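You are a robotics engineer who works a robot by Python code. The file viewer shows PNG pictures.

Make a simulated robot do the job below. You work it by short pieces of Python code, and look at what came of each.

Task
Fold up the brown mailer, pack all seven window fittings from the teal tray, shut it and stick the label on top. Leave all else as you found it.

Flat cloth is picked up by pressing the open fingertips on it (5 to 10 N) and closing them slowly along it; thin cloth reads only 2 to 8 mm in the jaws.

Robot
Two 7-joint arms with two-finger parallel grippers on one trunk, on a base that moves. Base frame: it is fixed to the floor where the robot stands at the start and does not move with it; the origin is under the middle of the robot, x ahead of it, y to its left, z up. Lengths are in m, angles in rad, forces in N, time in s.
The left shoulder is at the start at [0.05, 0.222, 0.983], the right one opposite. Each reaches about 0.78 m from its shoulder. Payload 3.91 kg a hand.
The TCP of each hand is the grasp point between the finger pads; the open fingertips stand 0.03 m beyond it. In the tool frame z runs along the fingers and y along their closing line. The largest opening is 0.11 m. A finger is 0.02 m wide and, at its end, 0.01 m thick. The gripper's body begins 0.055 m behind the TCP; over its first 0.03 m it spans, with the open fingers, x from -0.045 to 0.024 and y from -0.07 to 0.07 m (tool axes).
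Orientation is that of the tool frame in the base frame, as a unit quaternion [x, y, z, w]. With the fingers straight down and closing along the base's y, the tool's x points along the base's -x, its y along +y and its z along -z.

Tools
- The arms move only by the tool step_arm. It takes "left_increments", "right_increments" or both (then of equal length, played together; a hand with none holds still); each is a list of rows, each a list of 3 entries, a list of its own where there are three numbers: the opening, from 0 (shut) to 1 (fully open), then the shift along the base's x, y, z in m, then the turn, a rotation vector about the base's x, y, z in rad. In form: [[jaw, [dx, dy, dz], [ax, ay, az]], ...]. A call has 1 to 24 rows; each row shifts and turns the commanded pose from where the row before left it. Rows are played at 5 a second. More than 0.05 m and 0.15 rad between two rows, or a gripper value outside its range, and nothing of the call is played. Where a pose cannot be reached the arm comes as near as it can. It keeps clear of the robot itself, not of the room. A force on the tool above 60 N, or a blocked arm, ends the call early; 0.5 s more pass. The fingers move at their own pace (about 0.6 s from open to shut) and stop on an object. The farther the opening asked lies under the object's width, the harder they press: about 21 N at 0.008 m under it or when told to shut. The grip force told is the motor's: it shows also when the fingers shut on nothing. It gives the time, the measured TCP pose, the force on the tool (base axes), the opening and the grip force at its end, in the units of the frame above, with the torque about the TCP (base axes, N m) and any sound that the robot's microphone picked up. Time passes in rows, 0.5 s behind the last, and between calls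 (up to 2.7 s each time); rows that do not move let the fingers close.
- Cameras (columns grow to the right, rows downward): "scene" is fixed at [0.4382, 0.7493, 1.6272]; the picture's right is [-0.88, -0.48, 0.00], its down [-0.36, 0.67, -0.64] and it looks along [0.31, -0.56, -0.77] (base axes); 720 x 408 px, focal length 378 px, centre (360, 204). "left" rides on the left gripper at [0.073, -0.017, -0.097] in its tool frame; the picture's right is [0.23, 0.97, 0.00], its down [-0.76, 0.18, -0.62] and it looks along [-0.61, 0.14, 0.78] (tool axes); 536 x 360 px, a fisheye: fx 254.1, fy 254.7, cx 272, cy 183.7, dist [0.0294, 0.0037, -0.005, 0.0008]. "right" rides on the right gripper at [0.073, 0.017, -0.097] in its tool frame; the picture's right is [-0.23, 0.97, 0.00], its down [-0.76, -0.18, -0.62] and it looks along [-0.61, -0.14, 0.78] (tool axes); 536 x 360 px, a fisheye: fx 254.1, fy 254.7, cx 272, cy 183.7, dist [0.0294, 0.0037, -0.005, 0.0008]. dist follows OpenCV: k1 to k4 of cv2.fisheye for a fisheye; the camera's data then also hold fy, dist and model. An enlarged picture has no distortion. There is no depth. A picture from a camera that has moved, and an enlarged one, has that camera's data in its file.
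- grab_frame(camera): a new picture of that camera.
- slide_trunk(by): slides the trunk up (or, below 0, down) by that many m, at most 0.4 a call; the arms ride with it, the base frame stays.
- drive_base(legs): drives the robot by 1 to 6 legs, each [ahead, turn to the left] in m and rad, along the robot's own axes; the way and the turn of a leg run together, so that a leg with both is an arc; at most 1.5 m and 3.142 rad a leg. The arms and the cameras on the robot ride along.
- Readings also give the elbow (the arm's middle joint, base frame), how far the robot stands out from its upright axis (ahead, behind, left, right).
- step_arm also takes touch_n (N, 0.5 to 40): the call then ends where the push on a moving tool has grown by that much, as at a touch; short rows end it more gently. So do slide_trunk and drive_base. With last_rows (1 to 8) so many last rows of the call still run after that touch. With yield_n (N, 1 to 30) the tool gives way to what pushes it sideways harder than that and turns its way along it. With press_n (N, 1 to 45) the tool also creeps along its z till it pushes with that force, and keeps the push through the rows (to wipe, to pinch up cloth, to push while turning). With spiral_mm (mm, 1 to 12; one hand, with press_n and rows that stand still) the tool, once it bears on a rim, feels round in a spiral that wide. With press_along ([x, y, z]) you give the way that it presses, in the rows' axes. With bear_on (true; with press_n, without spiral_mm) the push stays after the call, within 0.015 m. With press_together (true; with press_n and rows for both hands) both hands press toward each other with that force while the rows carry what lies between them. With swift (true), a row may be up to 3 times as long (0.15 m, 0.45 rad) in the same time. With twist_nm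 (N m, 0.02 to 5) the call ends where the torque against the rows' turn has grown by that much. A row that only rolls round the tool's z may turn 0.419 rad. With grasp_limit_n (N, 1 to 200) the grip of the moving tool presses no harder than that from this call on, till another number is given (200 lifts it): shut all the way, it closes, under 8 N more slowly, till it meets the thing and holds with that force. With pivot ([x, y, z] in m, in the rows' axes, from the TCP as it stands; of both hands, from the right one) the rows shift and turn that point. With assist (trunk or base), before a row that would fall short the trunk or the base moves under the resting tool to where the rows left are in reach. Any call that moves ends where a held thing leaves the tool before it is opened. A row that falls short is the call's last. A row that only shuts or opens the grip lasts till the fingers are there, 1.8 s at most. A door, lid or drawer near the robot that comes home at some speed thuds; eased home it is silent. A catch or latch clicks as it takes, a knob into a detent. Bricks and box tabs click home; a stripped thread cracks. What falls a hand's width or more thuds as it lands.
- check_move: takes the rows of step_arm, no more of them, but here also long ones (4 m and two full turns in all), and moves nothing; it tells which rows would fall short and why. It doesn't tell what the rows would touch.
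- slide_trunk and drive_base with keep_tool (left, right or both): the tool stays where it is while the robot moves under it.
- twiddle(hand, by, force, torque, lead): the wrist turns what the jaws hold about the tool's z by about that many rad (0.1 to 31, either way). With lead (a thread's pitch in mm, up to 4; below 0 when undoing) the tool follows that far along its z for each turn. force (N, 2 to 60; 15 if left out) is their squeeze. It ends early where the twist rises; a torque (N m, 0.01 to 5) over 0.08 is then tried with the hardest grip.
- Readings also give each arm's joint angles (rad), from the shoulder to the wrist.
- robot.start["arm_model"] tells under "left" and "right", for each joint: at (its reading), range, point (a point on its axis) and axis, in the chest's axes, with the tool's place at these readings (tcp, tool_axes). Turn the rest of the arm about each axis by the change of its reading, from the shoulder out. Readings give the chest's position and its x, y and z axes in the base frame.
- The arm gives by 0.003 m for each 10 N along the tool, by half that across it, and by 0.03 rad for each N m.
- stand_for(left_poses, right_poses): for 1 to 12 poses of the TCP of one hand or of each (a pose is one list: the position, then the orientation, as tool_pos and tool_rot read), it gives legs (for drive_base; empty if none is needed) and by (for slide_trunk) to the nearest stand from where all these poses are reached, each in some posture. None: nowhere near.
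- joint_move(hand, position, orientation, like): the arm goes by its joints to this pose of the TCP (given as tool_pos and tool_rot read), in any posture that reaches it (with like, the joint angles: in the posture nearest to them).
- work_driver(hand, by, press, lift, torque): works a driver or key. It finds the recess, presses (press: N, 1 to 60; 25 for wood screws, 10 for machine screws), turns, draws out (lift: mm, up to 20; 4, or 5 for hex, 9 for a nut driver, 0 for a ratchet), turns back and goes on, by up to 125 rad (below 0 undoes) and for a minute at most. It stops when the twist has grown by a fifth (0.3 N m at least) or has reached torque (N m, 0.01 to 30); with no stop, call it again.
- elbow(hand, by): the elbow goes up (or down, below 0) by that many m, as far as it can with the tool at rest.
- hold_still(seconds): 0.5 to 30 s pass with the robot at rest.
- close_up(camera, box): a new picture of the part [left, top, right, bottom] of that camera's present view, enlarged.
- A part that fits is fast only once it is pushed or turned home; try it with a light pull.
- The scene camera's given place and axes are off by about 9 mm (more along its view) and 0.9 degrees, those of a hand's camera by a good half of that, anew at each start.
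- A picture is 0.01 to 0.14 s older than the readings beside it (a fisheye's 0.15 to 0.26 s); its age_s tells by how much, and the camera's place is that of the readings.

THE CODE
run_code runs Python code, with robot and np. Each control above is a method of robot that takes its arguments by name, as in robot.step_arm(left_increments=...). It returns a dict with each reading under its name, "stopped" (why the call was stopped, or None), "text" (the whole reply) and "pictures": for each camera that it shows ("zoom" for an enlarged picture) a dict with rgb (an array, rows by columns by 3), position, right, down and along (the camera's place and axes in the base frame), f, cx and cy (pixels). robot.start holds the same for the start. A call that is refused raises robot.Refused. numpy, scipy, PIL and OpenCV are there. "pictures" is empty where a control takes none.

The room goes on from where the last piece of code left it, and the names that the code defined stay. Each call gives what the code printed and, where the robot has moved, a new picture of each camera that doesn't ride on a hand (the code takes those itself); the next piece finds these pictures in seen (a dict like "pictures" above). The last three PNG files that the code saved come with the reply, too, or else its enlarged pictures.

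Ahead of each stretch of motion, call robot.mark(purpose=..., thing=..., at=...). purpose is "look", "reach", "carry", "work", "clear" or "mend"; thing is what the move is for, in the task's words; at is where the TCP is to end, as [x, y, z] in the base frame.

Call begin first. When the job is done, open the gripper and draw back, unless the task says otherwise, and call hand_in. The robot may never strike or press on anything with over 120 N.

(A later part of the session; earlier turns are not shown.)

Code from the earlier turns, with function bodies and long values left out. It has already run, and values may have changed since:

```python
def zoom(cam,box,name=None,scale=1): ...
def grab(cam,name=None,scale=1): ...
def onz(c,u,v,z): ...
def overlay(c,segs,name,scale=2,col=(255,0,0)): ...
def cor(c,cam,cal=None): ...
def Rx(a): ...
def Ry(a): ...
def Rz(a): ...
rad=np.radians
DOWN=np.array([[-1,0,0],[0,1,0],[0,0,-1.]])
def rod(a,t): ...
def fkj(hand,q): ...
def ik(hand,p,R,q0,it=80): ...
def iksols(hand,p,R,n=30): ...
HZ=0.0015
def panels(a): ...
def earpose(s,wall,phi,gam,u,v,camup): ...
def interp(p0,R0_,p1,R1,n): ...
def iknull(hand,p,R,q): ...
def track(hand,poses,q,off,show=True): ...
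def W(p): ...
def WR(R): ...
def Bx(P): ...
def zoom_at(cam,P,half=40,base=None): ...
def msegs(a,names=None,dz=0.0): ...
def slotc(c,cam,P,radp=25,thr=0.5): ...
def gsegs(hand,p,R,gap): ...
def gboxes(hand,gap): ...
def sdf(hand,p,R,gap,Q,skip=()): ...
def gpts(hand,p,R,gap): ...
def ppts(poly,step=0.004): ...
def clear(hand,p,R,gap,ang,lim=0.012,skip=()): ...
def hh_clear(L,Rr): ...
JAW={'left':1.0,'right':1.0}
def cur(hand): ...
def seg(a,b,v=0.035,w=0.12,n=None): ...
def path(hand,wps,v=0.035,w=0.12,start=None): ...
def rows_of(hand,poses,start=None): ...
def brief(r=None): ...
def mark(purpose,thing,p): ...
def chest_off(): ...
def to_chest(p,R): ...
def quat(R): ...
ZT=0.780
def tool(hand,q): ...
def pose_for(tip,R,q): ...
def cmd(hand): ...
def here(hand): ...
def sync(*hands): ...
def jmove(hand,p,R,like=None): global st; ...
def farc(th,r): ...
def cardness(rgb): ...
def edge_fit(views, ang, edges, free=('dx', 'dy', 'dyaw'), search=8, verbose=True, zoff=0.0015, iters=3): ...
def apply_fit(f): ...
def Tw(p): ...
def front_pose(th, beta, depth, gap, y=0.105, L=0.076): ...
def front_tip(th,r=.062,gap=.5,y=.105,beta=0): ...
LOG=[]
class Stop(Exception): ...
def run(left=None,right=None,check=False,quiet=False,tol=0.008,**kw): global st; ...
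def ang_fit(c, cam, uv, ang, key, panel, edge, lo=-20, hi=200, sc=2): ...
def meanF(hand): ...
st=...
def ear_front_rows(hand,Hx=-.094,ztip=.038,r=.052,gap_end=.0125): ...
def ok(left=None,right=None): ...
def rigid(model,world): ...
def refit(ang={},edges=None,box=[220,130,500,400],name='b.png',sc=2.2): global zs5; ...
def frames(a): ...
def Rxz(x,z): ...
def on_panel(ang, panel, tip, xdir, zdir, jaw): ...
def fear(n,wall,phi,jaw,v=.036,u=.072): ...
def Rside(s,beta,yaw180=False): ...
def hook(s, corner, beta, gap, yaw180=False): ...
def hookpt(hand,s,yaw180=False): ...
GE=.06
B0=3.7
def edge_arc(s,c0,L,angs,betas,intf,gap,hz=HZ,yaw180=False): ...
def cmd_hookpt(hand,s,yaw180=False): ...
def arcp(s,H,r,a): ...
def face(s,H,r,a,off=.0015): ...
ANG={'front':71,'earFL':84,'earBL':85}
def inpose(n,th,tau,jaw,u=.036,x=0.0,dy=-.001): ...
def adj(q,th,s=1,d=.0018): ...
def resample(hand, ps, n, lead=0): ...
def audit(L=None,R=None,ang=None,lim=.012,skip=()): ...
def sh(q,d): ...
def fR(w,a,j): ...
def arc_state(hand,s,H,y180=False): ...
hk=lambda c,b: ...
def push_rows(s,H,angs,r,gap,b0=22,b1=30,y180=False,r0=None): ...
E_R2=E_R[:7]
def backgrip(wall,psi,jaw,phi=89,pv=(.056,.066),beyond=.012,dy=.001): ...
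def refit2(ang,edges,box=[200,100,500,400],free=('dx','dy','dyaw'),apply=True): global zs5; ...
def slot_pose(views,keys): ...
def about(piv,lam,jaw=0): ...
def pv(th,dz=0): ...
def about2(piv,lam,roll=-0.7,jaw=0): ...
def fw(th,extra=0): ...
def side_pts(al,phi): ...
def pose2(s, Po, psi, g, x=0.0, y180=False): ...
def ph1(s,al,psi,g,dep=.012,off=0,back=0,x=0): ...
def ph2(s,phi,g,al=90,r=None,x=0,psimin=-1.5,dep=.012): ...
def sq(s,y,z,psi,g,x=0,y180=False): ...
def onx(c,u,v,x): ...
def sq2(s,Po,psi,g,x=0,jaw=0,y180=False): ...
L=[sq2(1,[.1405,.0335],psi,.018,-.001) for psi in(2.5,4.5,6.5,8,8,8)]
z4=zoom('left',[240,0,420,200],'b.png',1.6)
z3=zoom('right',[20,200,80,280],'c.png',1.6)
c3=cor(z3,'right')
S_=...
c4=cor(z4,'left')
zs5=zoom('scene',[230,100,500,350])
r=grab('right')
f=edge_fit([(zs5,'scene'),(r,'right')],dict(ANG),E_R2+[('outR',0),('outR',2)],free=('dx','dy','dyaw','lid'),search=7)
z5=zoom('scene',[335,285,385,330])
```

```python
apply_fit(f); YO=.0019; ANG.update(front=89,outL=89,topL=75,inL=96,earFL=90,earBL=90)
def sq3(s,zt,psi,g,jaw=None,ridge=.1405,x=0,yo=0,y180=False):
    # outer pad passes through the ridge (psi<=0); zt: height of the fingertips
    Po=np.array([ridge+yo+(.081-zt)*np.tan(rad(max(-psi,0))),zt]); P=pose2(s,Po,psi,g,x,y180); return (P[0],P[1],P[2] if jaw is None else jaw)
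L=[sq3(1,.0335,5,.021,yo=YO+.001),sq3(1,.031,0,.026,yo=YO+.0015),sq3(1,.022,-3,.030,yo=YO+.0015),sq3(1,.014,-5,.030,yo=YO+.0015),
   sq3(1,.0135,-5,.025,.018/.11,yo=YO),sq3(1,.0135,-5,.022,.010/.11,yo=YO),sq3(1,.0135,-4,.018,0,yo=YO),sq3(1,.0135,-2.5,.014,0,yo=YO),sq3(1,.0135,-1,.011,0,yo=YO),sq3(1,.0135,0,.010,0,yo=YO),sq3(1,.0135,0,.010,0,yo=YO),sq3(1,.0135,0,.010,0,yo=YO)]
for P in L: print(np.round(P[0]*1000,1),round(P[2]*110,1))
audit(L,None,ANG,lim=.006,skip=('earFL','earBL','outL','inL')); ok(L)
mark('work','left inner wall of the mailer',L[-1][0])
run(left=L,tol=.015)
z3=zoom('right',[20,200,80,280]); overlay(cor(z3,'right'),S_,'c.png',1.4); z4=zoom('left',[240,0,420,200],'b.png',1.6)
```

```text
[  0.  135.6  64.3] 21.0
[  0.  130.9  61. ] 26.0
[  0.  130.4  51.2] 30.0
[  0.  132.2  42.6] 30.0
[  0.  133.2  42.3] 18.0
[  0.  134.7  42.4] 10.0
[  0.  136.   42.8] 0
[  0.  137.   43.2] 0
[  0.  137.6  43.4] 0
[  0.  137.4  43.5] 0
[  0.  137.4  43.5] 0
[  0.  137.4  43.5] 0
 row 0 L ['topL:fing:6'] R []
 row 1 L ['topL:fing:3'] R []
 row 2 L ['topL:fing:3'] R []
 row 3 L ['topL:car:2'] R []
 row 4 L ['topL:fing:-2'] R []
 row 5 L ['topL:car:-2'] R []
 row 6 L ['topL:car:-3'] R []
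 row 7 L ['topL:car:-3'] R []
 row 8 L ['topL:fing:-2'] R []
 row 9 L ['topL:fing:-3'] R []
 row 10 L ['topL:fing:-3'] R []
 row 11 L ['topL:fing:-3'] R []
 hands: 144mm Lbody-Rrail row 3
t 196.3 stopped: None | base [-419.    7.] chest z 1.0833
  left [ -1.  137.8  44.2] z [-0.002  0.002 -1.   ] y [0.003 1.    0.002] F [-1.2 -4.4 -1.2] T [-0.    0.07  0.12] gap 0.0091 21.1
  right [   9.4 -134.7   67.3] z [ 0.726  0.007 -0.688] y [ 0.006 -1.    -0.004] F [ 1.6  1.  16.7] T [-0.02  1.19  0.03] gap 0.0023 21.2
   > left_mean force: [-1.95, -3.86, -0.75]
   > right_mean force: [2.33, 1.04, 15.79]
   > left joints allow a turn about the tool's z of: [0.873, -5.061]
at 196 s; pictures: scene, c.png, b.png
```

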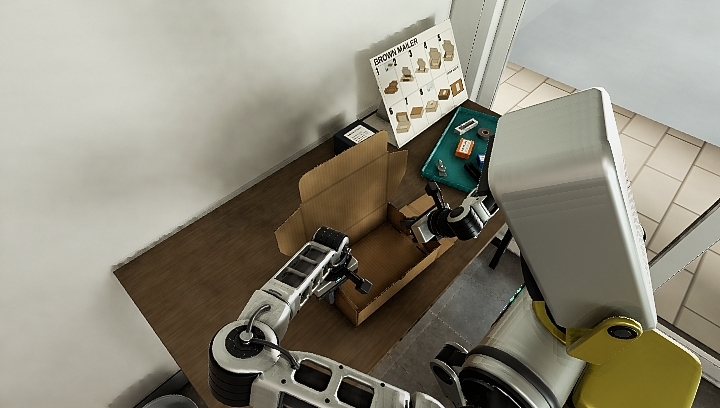

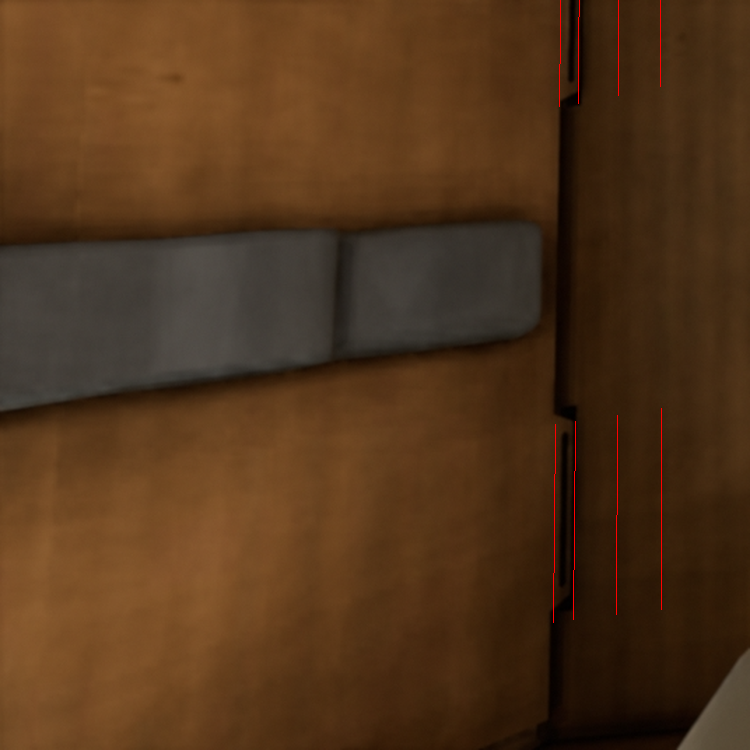

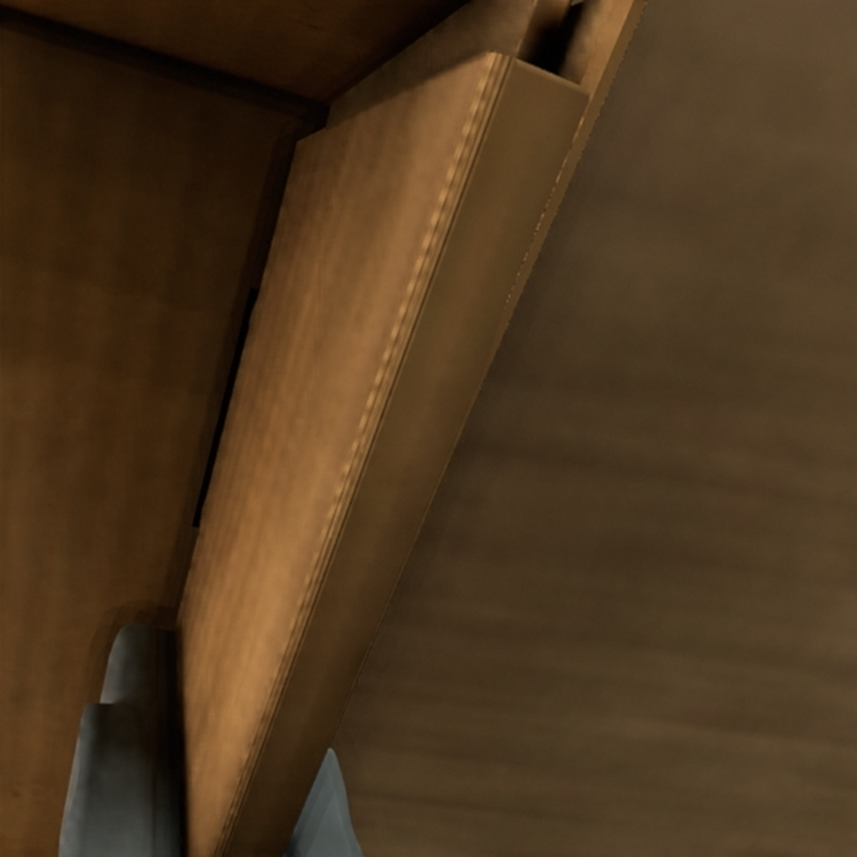

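```python
p,R=cmd('left')
L=[(p+[0,0,-dz],R,0) for dz in(0,.002,.004,.006,.008,.008,.008)]
mark('work','tabs of the left wall',L[-1][0])
run(left=L,tol=.015,grasp_limit_n=8)
z3=zoom('right',[20,200,80,280]); overlay(cor(z3,'right'),S_,'c.png',1.4); z4=zoom('left',[240,0,420,200],'b.png',1.6)
```

```text
t 198.1 stopped: None | base [-419.    7.] chest z 1.0825
  left [ -1.7 137.2  40.7] z [ 0.006 -0.001 -1.   ] y [ 0.005  1.    -0.001] F [-0.8 -1.4  9.7] T [-0.09 -0.04  0.03] gap 0.0094 8.4
  right [   9.5 -134.8   67.3] z [ 0.726  0.007 -0.688] y [ 0.006 -1.    -0.004] F [ 2.   1.4 15.5] T [-0.04  1.16  0.04] gap 0.0023 21.3
   > left_mean force: [-3.29, -1.85, 11.16]
   > right_mean force: [2.81, 0.2, 15.29]
   > left joints allow a turn about the tool's z of: [0.873, -5.061]
   > heard: click, click
at 198 s; pictures: scene, c.png, b.png
```

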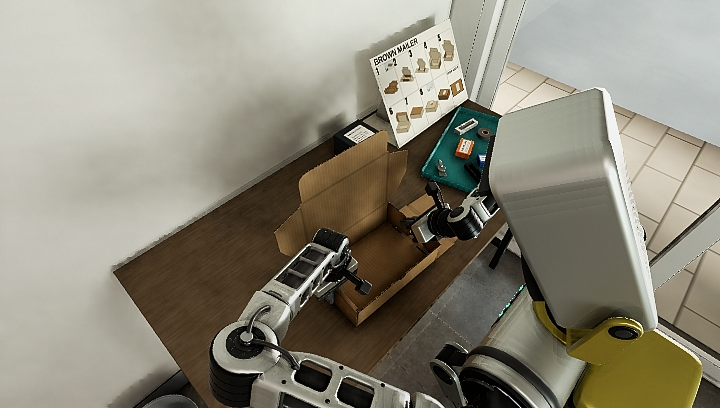

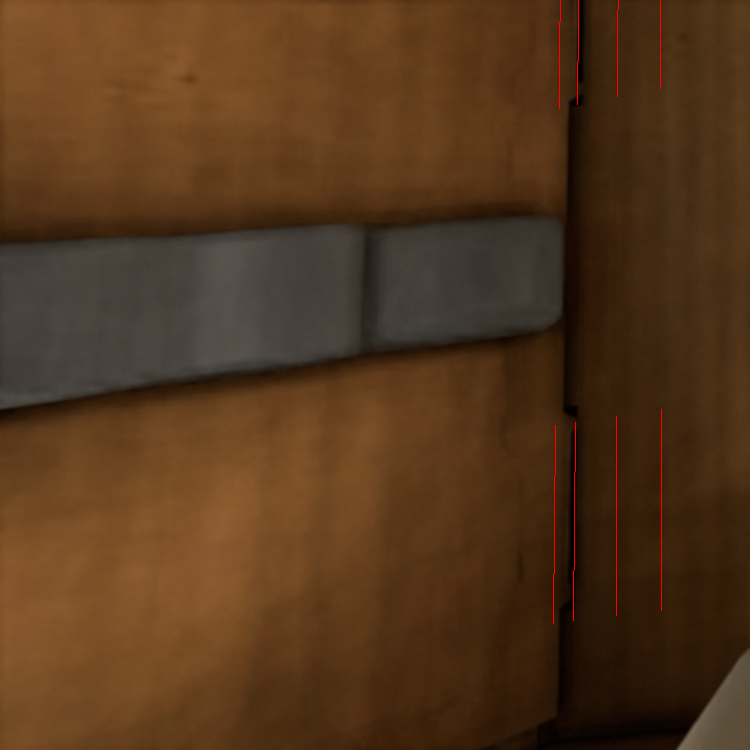

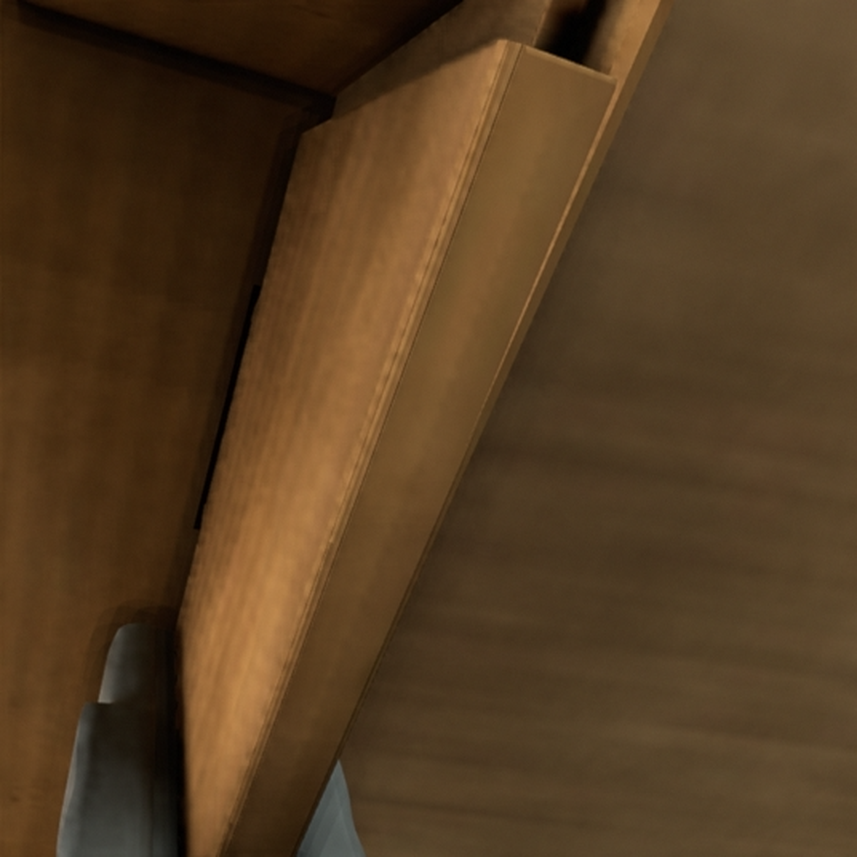

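```python
ANG.update(outL=90,topL=90,inL=90)
p,R=cmd('left')
L=[(p+[0,0,-dz],R,0) for dz in(.002,.004,.004)]
mark('work','tabs of the left wall',L[-1][0])
run(left=L,tol=.02,grasp_limit_n=10)
z3=zoom('right',[20,200,80,280]); overlay(cor(z3,'right'),S_,'c.png',1.4)
print('tray',[np.round(Bx(Tw([x/1e3,y/1e3,0]))*1000) for x,y in((80,-371),(-149,-449),(-33,-828),(197,-750))])
for a_,k_,t_ in LOG:
    if 'bear_on' in k_: print(k_, len(list(a_.values())[0]))
```

```text
t 198.8 stopped: None | base [-419.    7.] chest z 1.0826
  left [ -1.  137.4  39.2] z [ 0.008 -0.001 -1.   ] y [ 0.005  1.    -0.001] F [-3.3 -0.5 14.1] T [-0.02 -0.08  0.04] gap 0.0095 11.0
  right [   8.6 -135.5   67.5] z [ 0.726  0.007 -0.688] y [ 0.006 -1.    -0.004] F [ 3.4  1.  15.2] T [-0.04  1.15 -0.04] gap 0.0023 20.5
   > left joints allow a turn about the tool's z of: [0.873, -5.061]
tray [array([ 140., -330.,    0.]), array([ -83., -425.,    0.]), array([  61., -794.,    0.]), array([ 285., -700.,    0.])]
{'press_n': 25, 'bear_on': True} 4
{'press_n': 30, 'bear_on': True} 4
at 199 s; pictures: scene, c.png
```

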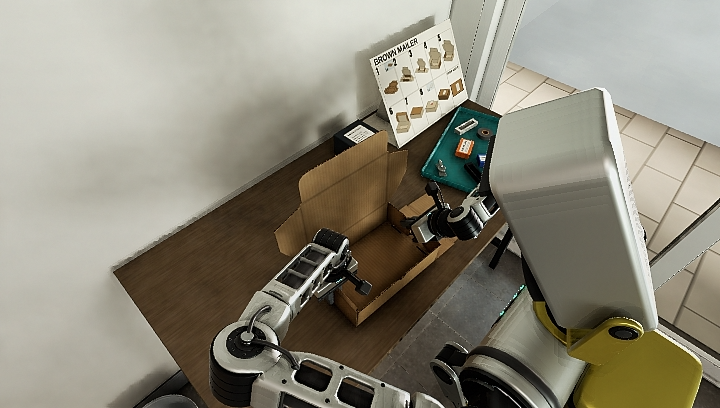

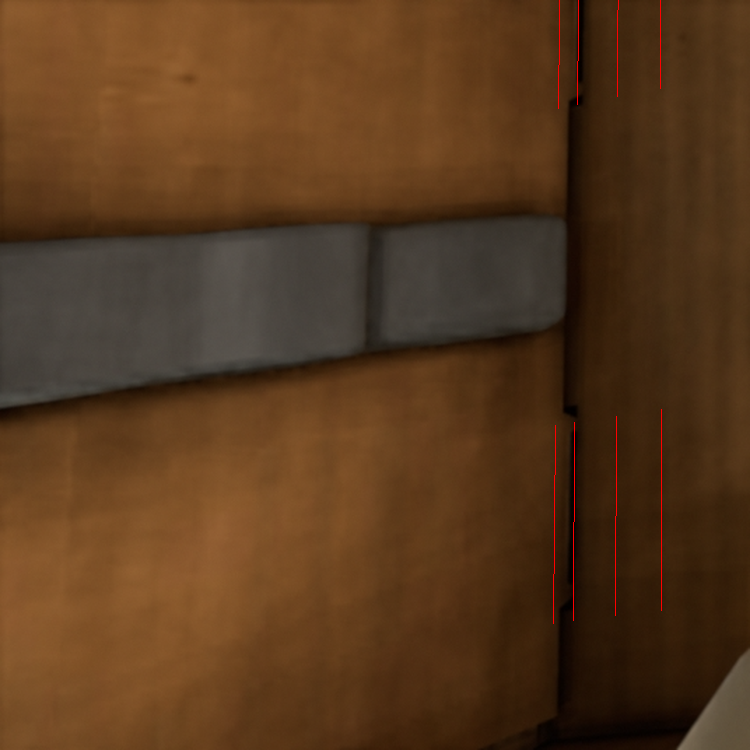

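```python
p,R=cur('left')
Lw=[([0,.1372,.039],DOWN,.030/.11),([0,.1372,.060],DOWN,.034/.11),([0,.1372,.098],DOWN,.034/.11),([.002,.128,.124],DOWN,.040/.11),([.006,.098,.130],DOWN,.7),([.010,.060,.122],DOWN,1),([.012,.046,.095],DOWN,1),([.012,.044,.060],DOWN,1),([.012,.044,.040],DOWN,1),([.012,.044,.036],DOWN,1)]
L=path('left',Lw,v=.045)
audit(L,None,ANG,lim=.008,skip=('floor',)); ok(L)
mark('reach','floor of the mailer',L[-1][0])
run(left=L,grasp_limit_n=200)
mark('work','floor of the mailer',[.012,.044,.033])
run(left=[here('left')]*4,press_n=30,bear_on=True)
z3=zoom('right',[0,150,110,320],'c.png',1.4); l=grab('left'); overlay(cor(l,'left'),msegs(ANG),'b.png',2)
```

```text
row 0 L ['topL:car:7', 'inL:car:7'] R []
 row 9 L ['table:tip:6'] R []
 hands: 53mm Lcar-Rrail row 7
t 201.2 stopped: None | base [-419.    7.] chest z 1.0848
  left [11.7 46.9 35. ] z [-0.004  0.001 -1.   ] y [0.003 1.    0.001] F [-0.5  0.3 -1. ] T [-0.02 -0.01  0.  ] gap 0.1095 0.1
  right [   8.6 -135.6   67.5] z [ 0.724  0.007 -0.69 ] y [ 0.006 -1.    -0.003] F [ 2.1  0.9 14.8] T [-0.04  1.    0.04] gap 0.0023 21.1
   > left joints allow a turn about the tool's z of: [1.047, -5.236]
t 202.2 stopped: None | base [-419.    7.] chest z 1.0854
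  left [ 9.4 45.2 33. ] z [ 0.  0. -1.] y [0.005 1.    0.   ] F [-5.6  3.9 30.1] T [0.05 0.18 0.04] gap 0.1091 0.1
  right [   8.6 -135.6   67.5] z [ 0.726  0.007 -0.688] y [ 0.006 -1.    -0.004] F [ 4.9 -0.1 15.4] T [-0.01  1.21  0.05] gap 0.0023 20.7
   > left_mean force: [-2.47, 2.35, 15.5]
   > right_mean force: [3.82, -0.44, 14.21]
   > left joints allow a turn about the tool's z of: [1.047, -5.061]
at 202 s; pictures: scene, c.png, b.png
```

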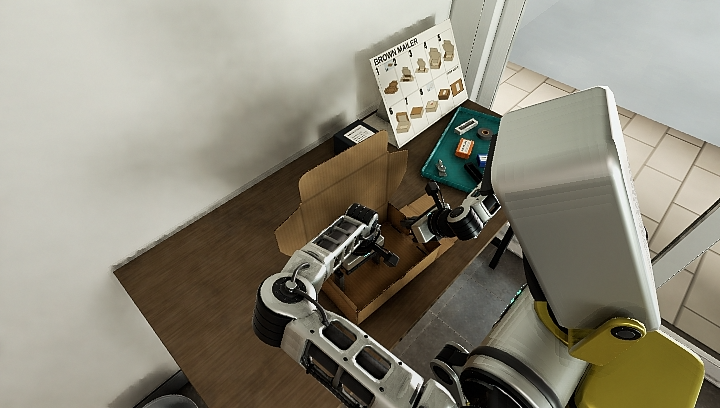

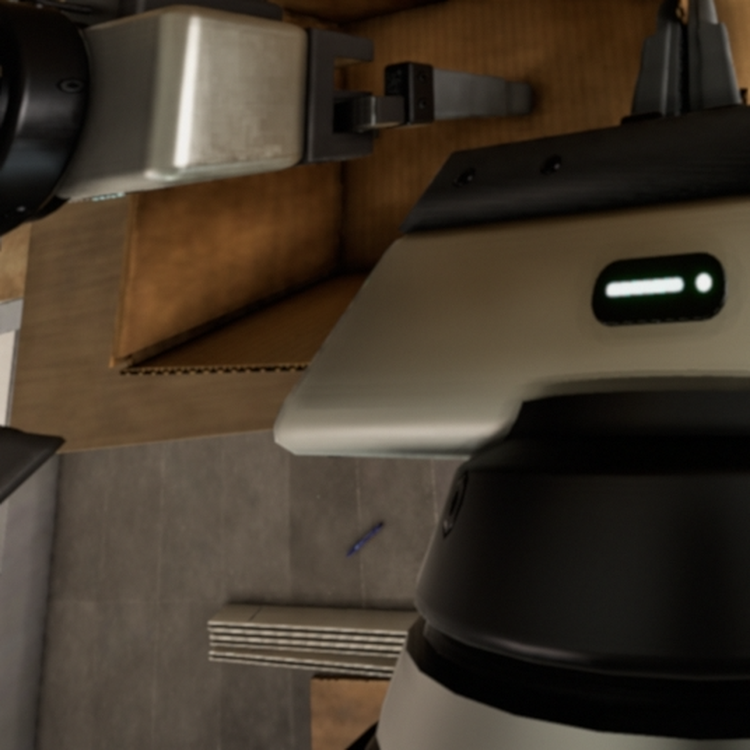

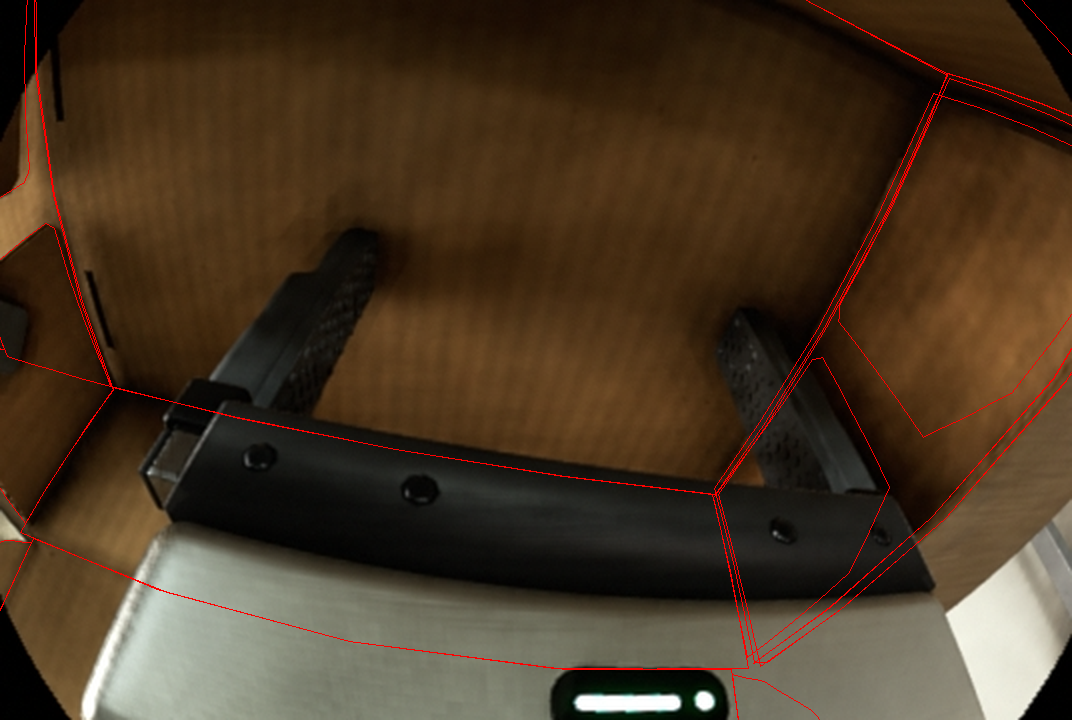

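```python
import linecache
ks=sorted([k for k in linecache.cache if k.startswith('code')],key=lambda k:int(k[4:]))
p,R=cur('right'); pm=p+R@[0,0,.016]
A1=dict(ANG,back=83,front=83,lid=-6,earBR=86,earFR=84)
Rw=[about2(pm+[0,0,.001],45,0,0),about2(pm+[0,0,.007],43,0,.022/.11),about2(pm+[0,0,.026],37,0,.034/.11),about2(pm+[-.003,-.006,.052],30,0,.040/.11),about2(pm+[-.008,-.045,.060],22,0,.048/.11),about2(pm+[-.014,-.095,.040],10,1,GE/.11),hook(-1,[0,-.300,.050],B0,GE,True),hook(-1,[0,-.305,.022],B0,GE,True),hook(-1,[0,-.305,.006],B0,GE,True)+(dict(v=.010),)]
Rr=path('right',Rw,v=.045,w=.14)
audit(None,Rr,A1,lim=.008); ok(None,Rr); print(len(Rr))
```

```text
row 0 L [] R ['earFR:fing:4', 'earBR:fing:-7']
 row 1 L [] R ['earBR:fing:4']
 row 11 L [] R ['inR:tip:6', 'table:tip:5']
 hands: 61mm Lcar-Rrail row 0
12
at 202 s; pictures: scene
```

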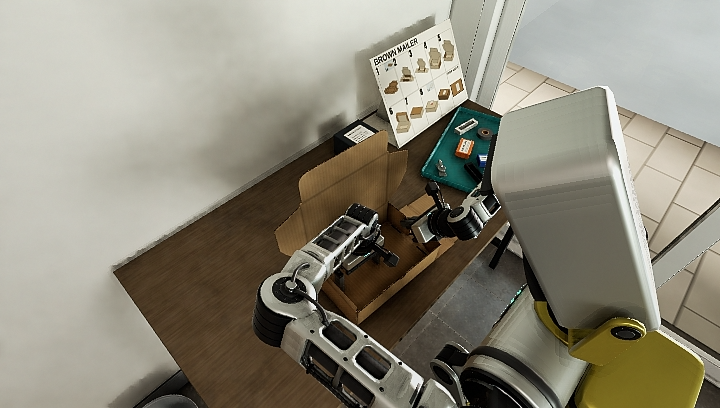

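```python
Rr=[Rr[0],(Rr[0][0]+[0,0,.002],Rr[0][1],.020/.11)]+Rr[1:]
mark('reach','right side wall of the mailer',Rr[-1][0])
run(right=Rr)
zs5=zoom('scene',[230,100,500,350]); r=grab('right'); l=grab('left')
a=dict(A1)
f=edge_fit([(zs5,'scene'),(r,'right')],a,E_R2+[('outR',0),('outR',2),('inR',1)],free=('dx','dy','dyaw','lid','back'),search=8)
overlay(cor(zs5,'scene'),msegs(a,dz=.001),'a.png',2); overlay(cor(r,'right'),msegs(a,dz=.0015),'b.png',2)
```

```text
t 205.3 stopped: None | base [-419.    7.] chest z 1.0806
  left [ 9.4 45.1 33. ] z [-0.002 -0.    -1.   ] y [ 0.005  1.    -0.   ] F [-5.6  5.4 28.9] T [ 0.12  0.16 -0.06] gap 0.1091 0.0
  right [  -2.3 -277.    37.3] z [-0.001  0.075 -0.997] y [ 0.001 -0.997 -0.075] F [-0.3  0.4  0.2] T [ 0.03  0.01 -0.01] gap 0.0604 0.0
   > right joints allow a turn about the tool's z of: [2.094, -3.665]
{'dx': 1.47, 'dy': 0.67, 'dyaw': -0.63, 'lid': 0.34, 'back': 5.52} n 180 med|r| 0.51
at 205 s; pictures: scene, a.png, b.png
```

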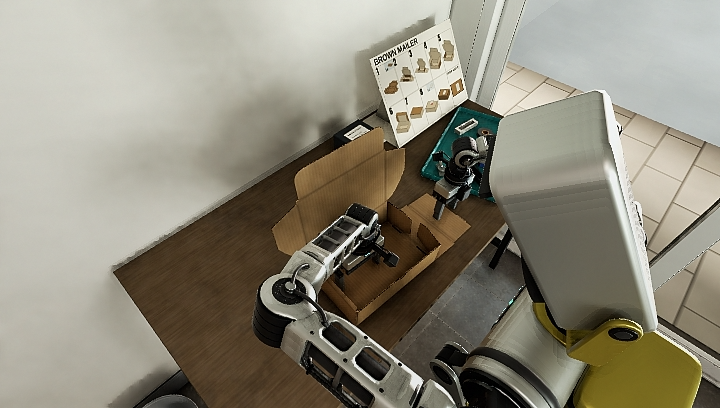

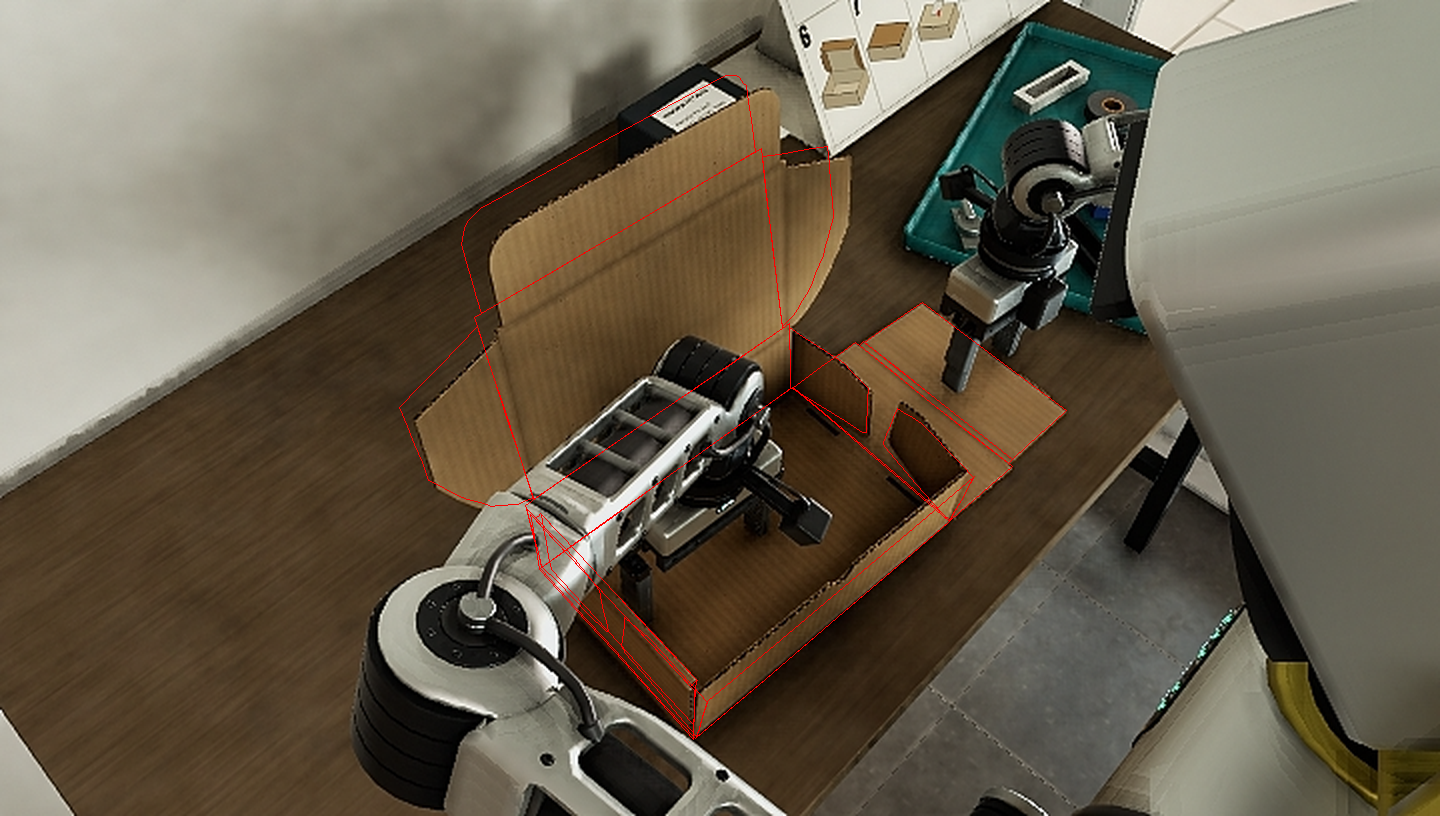

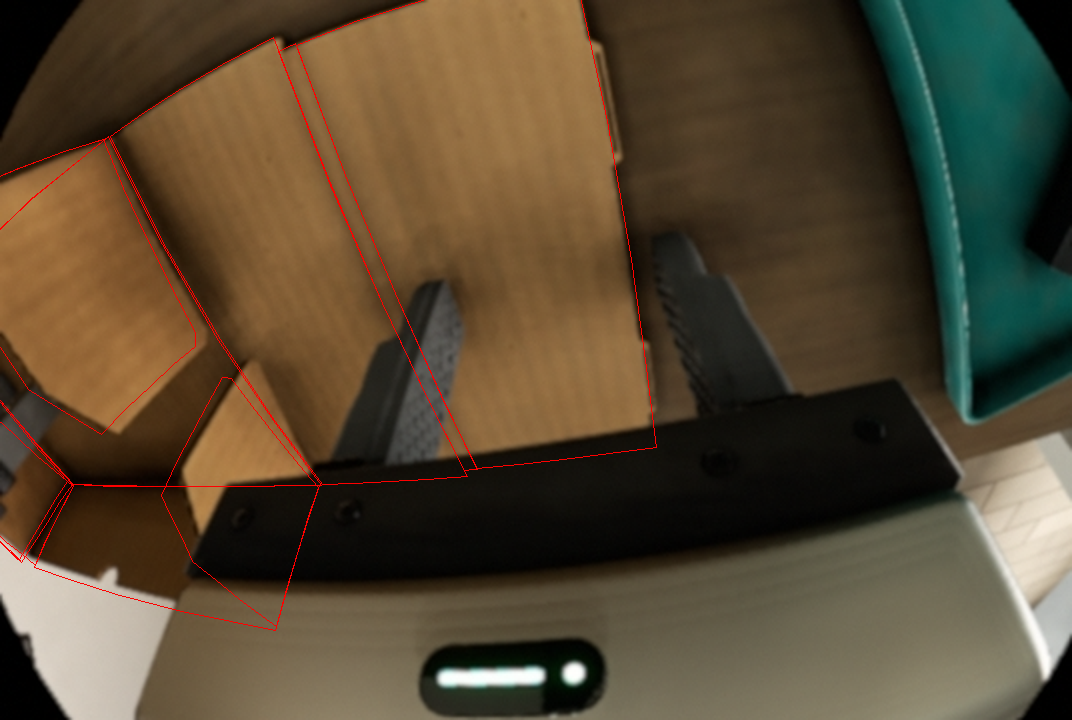

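```python
apply_fit(f); ANG.update(back=88.5,front=89,lid=-5.6,earBR=82,earFR=82)
p,R=cmd('right'); run(right=path('right',[(p+[0,0,-.010],R,JAW['right'])],v=0.0025),touch_n=2.2,quiet=True); print(hookpt('right',-1,True)*1000)
mark('work','right side wall of the mailer',hook(-1,[0,-.16,.05],30,GE,True)[0])
p,R=cmd('right'); run(right=path('right',[(p+[0,.014,0.0001],R,JAW['right'])],v=0.002),touch_n=3.5)
c0=hookpt('right',-1,True); print(c0*1000)
zoom('right',[240,60,420,240],'a.png',1.4)
```

```text
> stopped in row 4 (right hand): the force on the tool changed by as much as was asked; the commanded pose now lies on the row's line, as far along as the tool got
[   2.2833 -305.4749    1.2211]
t 208.6 stopped: stopped in row 8 (right hand): the force on the tool changed by as much as was asked; the commanded pose now lies on the row's line, as far along as the tool got | base [-421.    1.] chest z 1.0806
  left [ 7.6 44.6 33. ] z [-0.002 -0.    -1.   ] y [-0.006  1.    -0.   ] F [-5.2  6.3 29.7] T [0.03 0.14 0.  ] gap 0.1091 0.1
  right [  -0.1 -269.1   33.8] z [-0.001  0.073 -0.997] y [ 0.01  -0.997 -0.073] F [-1.7 -3.  -0.3] T [-0.07  0.06 -0.03] gap 0.0611 0.6
   > right joints allow a turn about the tool's z of: [2.094, -3.665]
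   > stopped in row 8 (right hand): the force on the tool changed by as much as was asked; the commanded pose now lies on the row's line, as far along as the tool got
[   0.1379 -297.3983    1.6509]
at 209 s; pictures: scene, a.png
```

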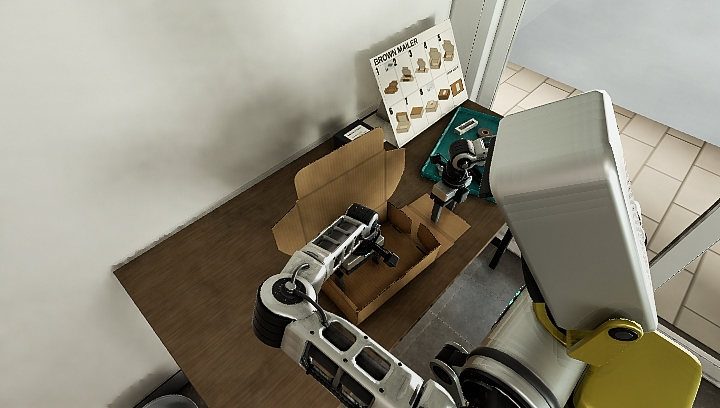

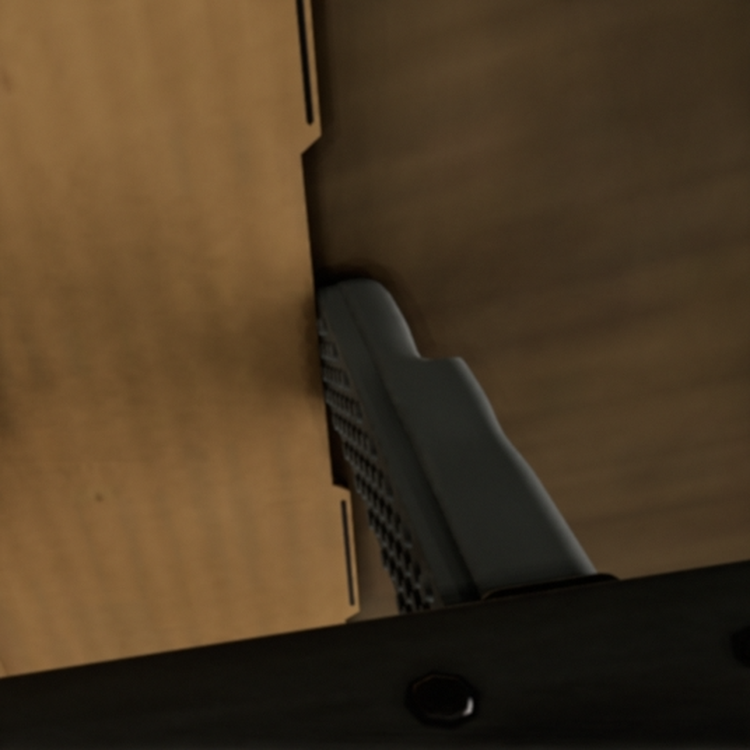

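```python
cc=cmd_hookpt('right',-1,True); print(cc*1000); cc[2]=min(cc[2],.0013); HS=np.array([cc[0],cc[1]+.0805,HZ]); rc=.0755
ps=[hook(-1,cc+[0,d,0],B0,GE,True) for d in(.003,.005,.005)]+[hook(-1,arcp(-1,HS,rc,a),b,GE,True) for a,b in((1,B0),(3,B0),(6,B0),(10,B0),(15,5))]
run(right=ps+[ps[-1]]*2,quiet=True,tol=.012); fr=arc_state('right',-1,HS,True); zoom('right',[160,40,440,260],'a.png',1.4)
if fr>4:
    ps=[hook(-1,arcp(-1,HS,rc,a),b,GE,True) for a,b in((21,6),(27,8),(33,10),(40,13),(47,16),(55,19))]
    run(right=ps+[ps[-1]]*2,quiet=True,tol=.012); fr=arc_state('right',-1,HS,True); z=zoom('right',[100,20,440,280]); overlay(cor(z,'right'),msegs({'topR':27,'inR':27},names=['inR','topR','outR']),'b.png',1.5)
```

```text
[   0.1324 -296.8497    1.691 ]
angle 13.3 r 81.1 radial 9.4 tangential 0.7
angle 54.4 r 76.9 radial -0.2 tangential -0.6
at 212 s; pictures: scene, a.png, b.png
```

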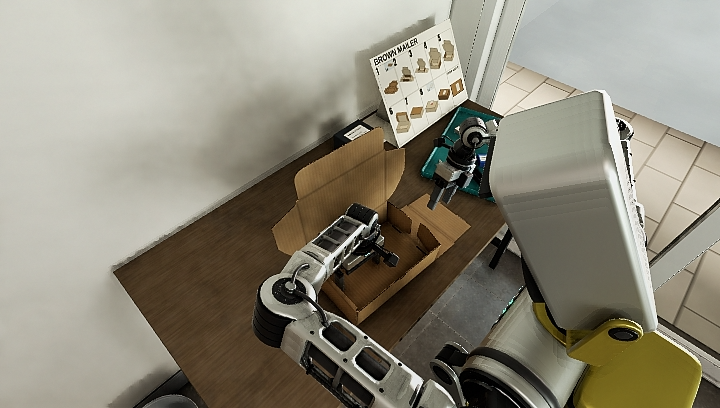

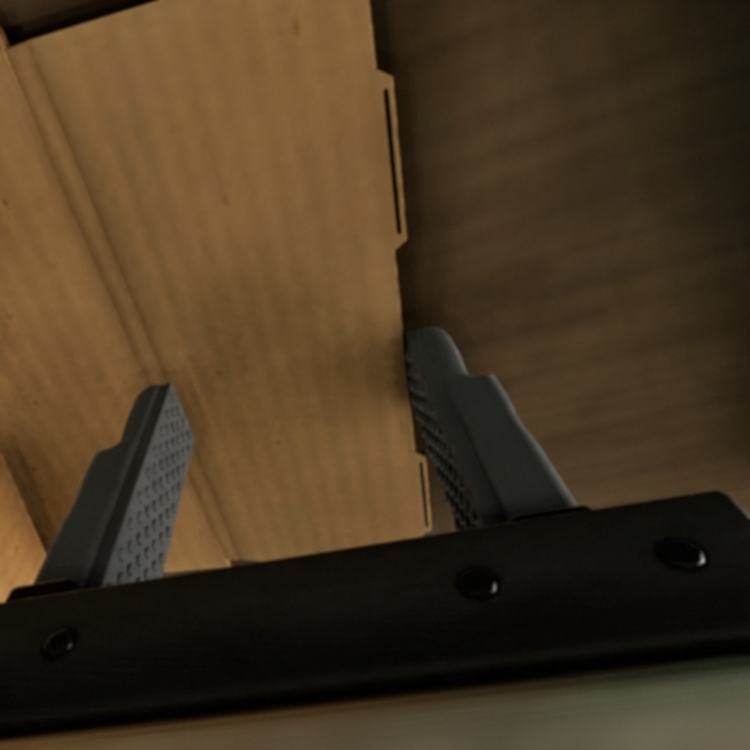

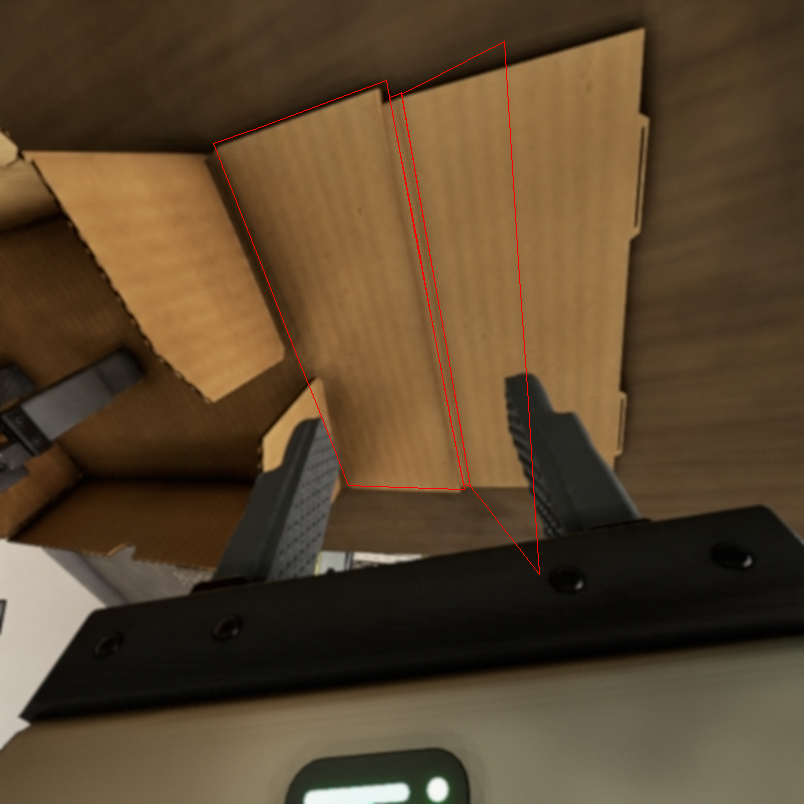

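```python
zs5=zoom('scene',[230,100,500,350]); r=grab('right'); zs6=zoom('scene',[390,170,490,260])
a=dict(ANG,outR=0,topR=0,inR=0)
f=edge_fit([(zs5,'scene'),(zs6,'scene'),(r,'right'),(z,'right')],a,E_R2+[('outR',0),('outR',2),('inR',1)],free=('dx','dy','dyaw','lid','topR','outR'),search=9)
apply_fit(f); a['topR']+=np.degrees(f['topR']); a['outR']+=np.degrees(f['outR'])
overlay(cor(zs6,'scene'),msegs(a,dz=.0015),'a.png',1.6); overlay(cor(z,'right'),msegs(a,dz=.0015),'b.png',1.5)
for a_,k_,t_ in LOG:
    if k_.get('touch_n')in(2.2,3.5):
        hd='left' if 'left_increments' in a_ else 'right'
        ls=[x for x in t_.split('\n') if x.startswith(hd+'_tool_pos') or x.startswith(hd+'_ft_force') or x.startswith('time_s')]; print(k_['touch_n'],ls)
```

```text
{'dx': -0.93, 'dy': 2.64, 'dyaw': 0.05, 'lid': -0.19, 'topR': -0.33, 'outR': 0.87} n 312 med|r| 0.5
3.5 ['time_s: 89.1', 'left_tool_pos: [0.8095, 0.4059, 0.8124]', 'left_ft_force: [-0.5, 1.0, 1.2]']
2.2 ['time_s: 109.0', 'left_tool_pos: [0.7186, 0.5221, 0.8127]', 'left_ft_force: [0.5, 0.4, 2.1]']
3.5 ['time_s: 110.9', 'left_tool_pos: [0.7166, 0.5154, 0.8124]', 'left_ft_force: [1.9, 1.0, 1.7]']
2.2 ['time_s: 152.4', 'right_tool_pos: [0.6985, 0.0332, 0.8125]', 'right_ft_force: [-0.8, -0.3, -0.7]']
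3.5 ['time_s: 154.2', 'right_tool_pos: [0.7021, 0.0397, 0.8121]', 'right_ft_force: [-0.5, -1.7, -0.6]']
2.2 ['time_s: 206.5', 'right_tool_pos: [0.5479, 0.0011, 0.8134]', 'right_ft_force: [0.0, 0.1, 0.2]']
3.5 ['time_s: 208.6', 'right_tool_pos: [0.5488, 0.0098, 0.8138]', 'right_ft_force: [-2.6, -2.2, -0.3]']
at 212 s; pictures: a.png, b.png
```

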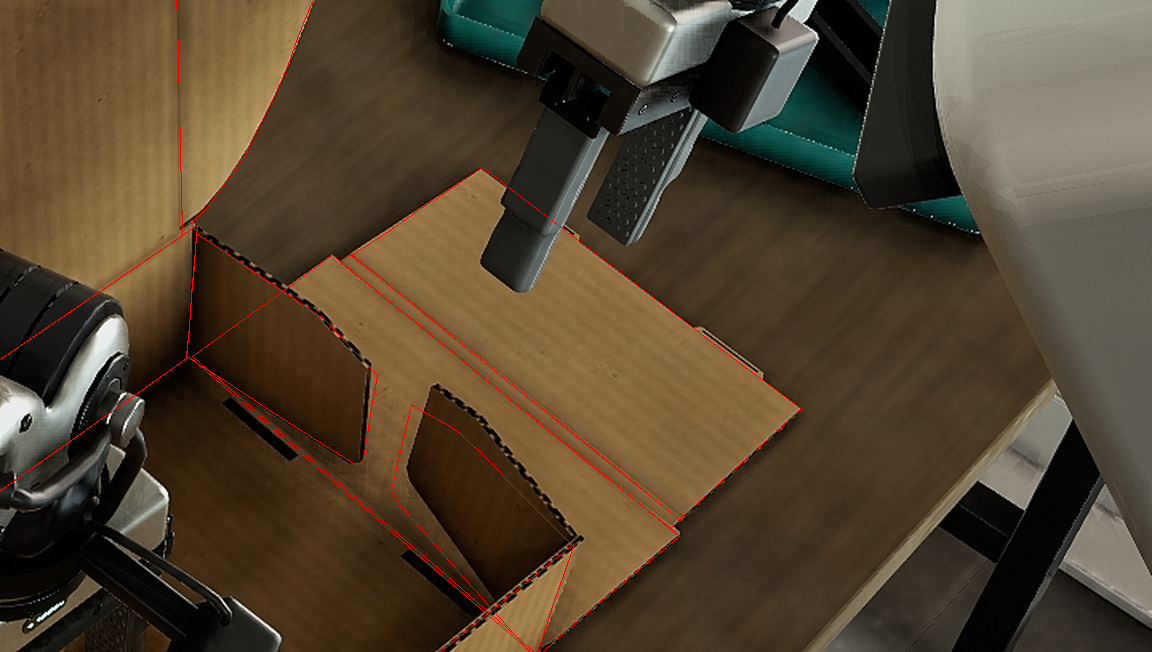

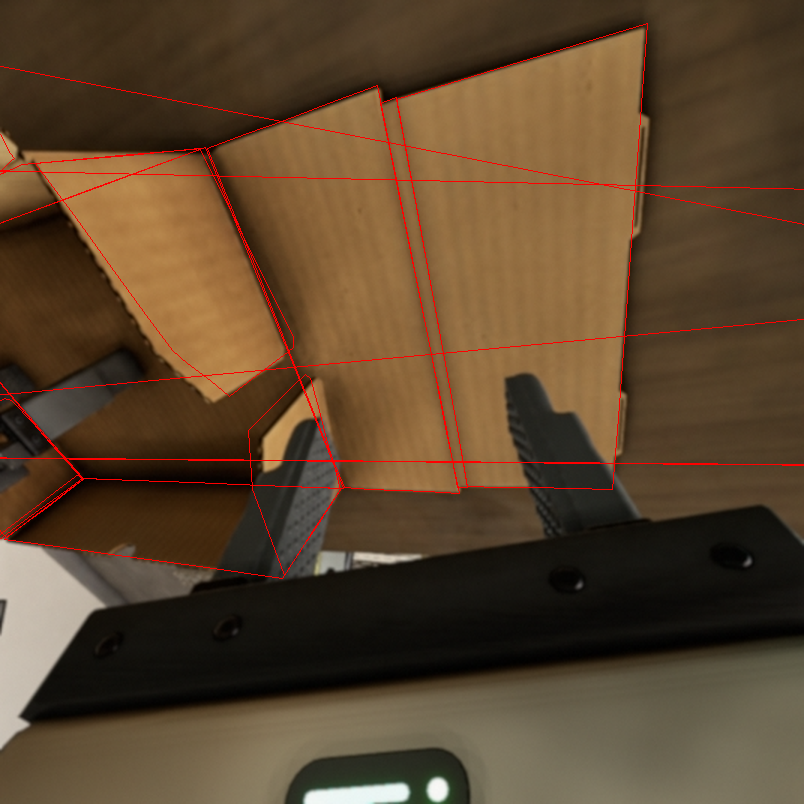

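```python
ANG.update(earBR=82,earFR=76)
G2=.078; B2=3.9
Rw=[hook(-1,[0,-.292,.042],9,G2,True),hook(-1,[0,-.305,.018],B2,G2,True),hook(-1,[0,-.305,.005],B2,G2,True),hook(-1,[0,-.3045,-.0008],B2,G2,True)+(dict(v=.003),)]
Rr=path('right',Rw,v=.035,w=.14)
audit(None,Rr,ANG,lim=.005); ok(None,Rr)
mark('mend','right side wall of the mailer',Rr[-1][0])
run(right=Rr+[Rr[-1]]*2); print(hookpt('right',-1,True)*1000,st['right_tool_pos'])
```

```text
row 3 L [] R ['table:tip:4']
 row 4 L [] R ['topR:tip:5', 'inR:tip:4', 'table:tip:1']
 row 5 L [] R ['outR:tip:2', 'topR:tip:2', 'inR:tip:2', 'table:tip:-1']
 hands: 171mm Lcar-Rfing row 0
t 214.1 stopped: None | base [-420.   -1.] chest z 1.084
  left [ 8.6 41.8 33. ] z [-0.002 -0.    -1.   ] y [-0.005  1.    -0.   ] F [-7.2  2.9 30.7] T [0.1 0.2 0. ] gap 0.1091 0.1
  right [   2.7 -269.2   33.3] z [ 0.     0.067 -0.998] y [ 0.005 -0.998 -0.067] F [-0.6  1.6  4.1] T [-0.16  0.03  0.01] gap 0.078 0.1
   > left_mean force: [-4.88, 5.59, 30.5]
   > right_mean force: [0.62, 1.14, 4.48]
   > right joints allow a turn about the tool's z of: [2.094, -3.665]
[   2.9181 -306.0795    0.7528] [0.5517, 0.0115, 0.8133]
at 214 s; pictures: scene
```

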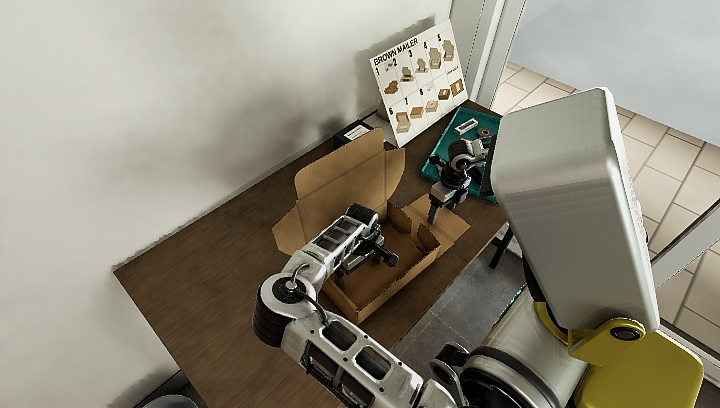

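```python
HS=np.array([.001,-.2183,HZ]); rc=.0757
ps=[hook(-1,[.001,y,-.0002],B2,G2,True) for y in(-.301,-.298,-.2955,-.294,-.294)]+[hook(-1,arcp(-1,HS,rc,a),b,G2,True) for a,b in((0.5,4),(3,4.5),(7,6),(13,8),(20,11),(28,14),(37,17),(46,20),(55,22))]
audit(None,ps[5:],ANG,lim=.008,skip=('inR','topR','outR')); ok(None,ps)
mark('work','right side wall of the mailer',hook(-1,[0,-.16,.05],30,GE,True)[0])
run(right=ps+[ps[-1]]*2,quiet=True,tol=.012); fr=arc_state('right',-1,HS,True)
z=zoom('right',[100,20,440,280]); overlay(cor(z,'right'),msegs({'topR':27,'inR':27},names=['inR','topR','outR']),'b.png',1.5)
```

```text
row 0 L [] R ['table:tip:1']
 row 1 L [] R ['table:tip:5']
 hands: 152mm Lcar-Rtip row 8
angle 54.9 r 76.4 radial -0.1 tangential 0.0
at 218 s; pictures: scene, b.png
```

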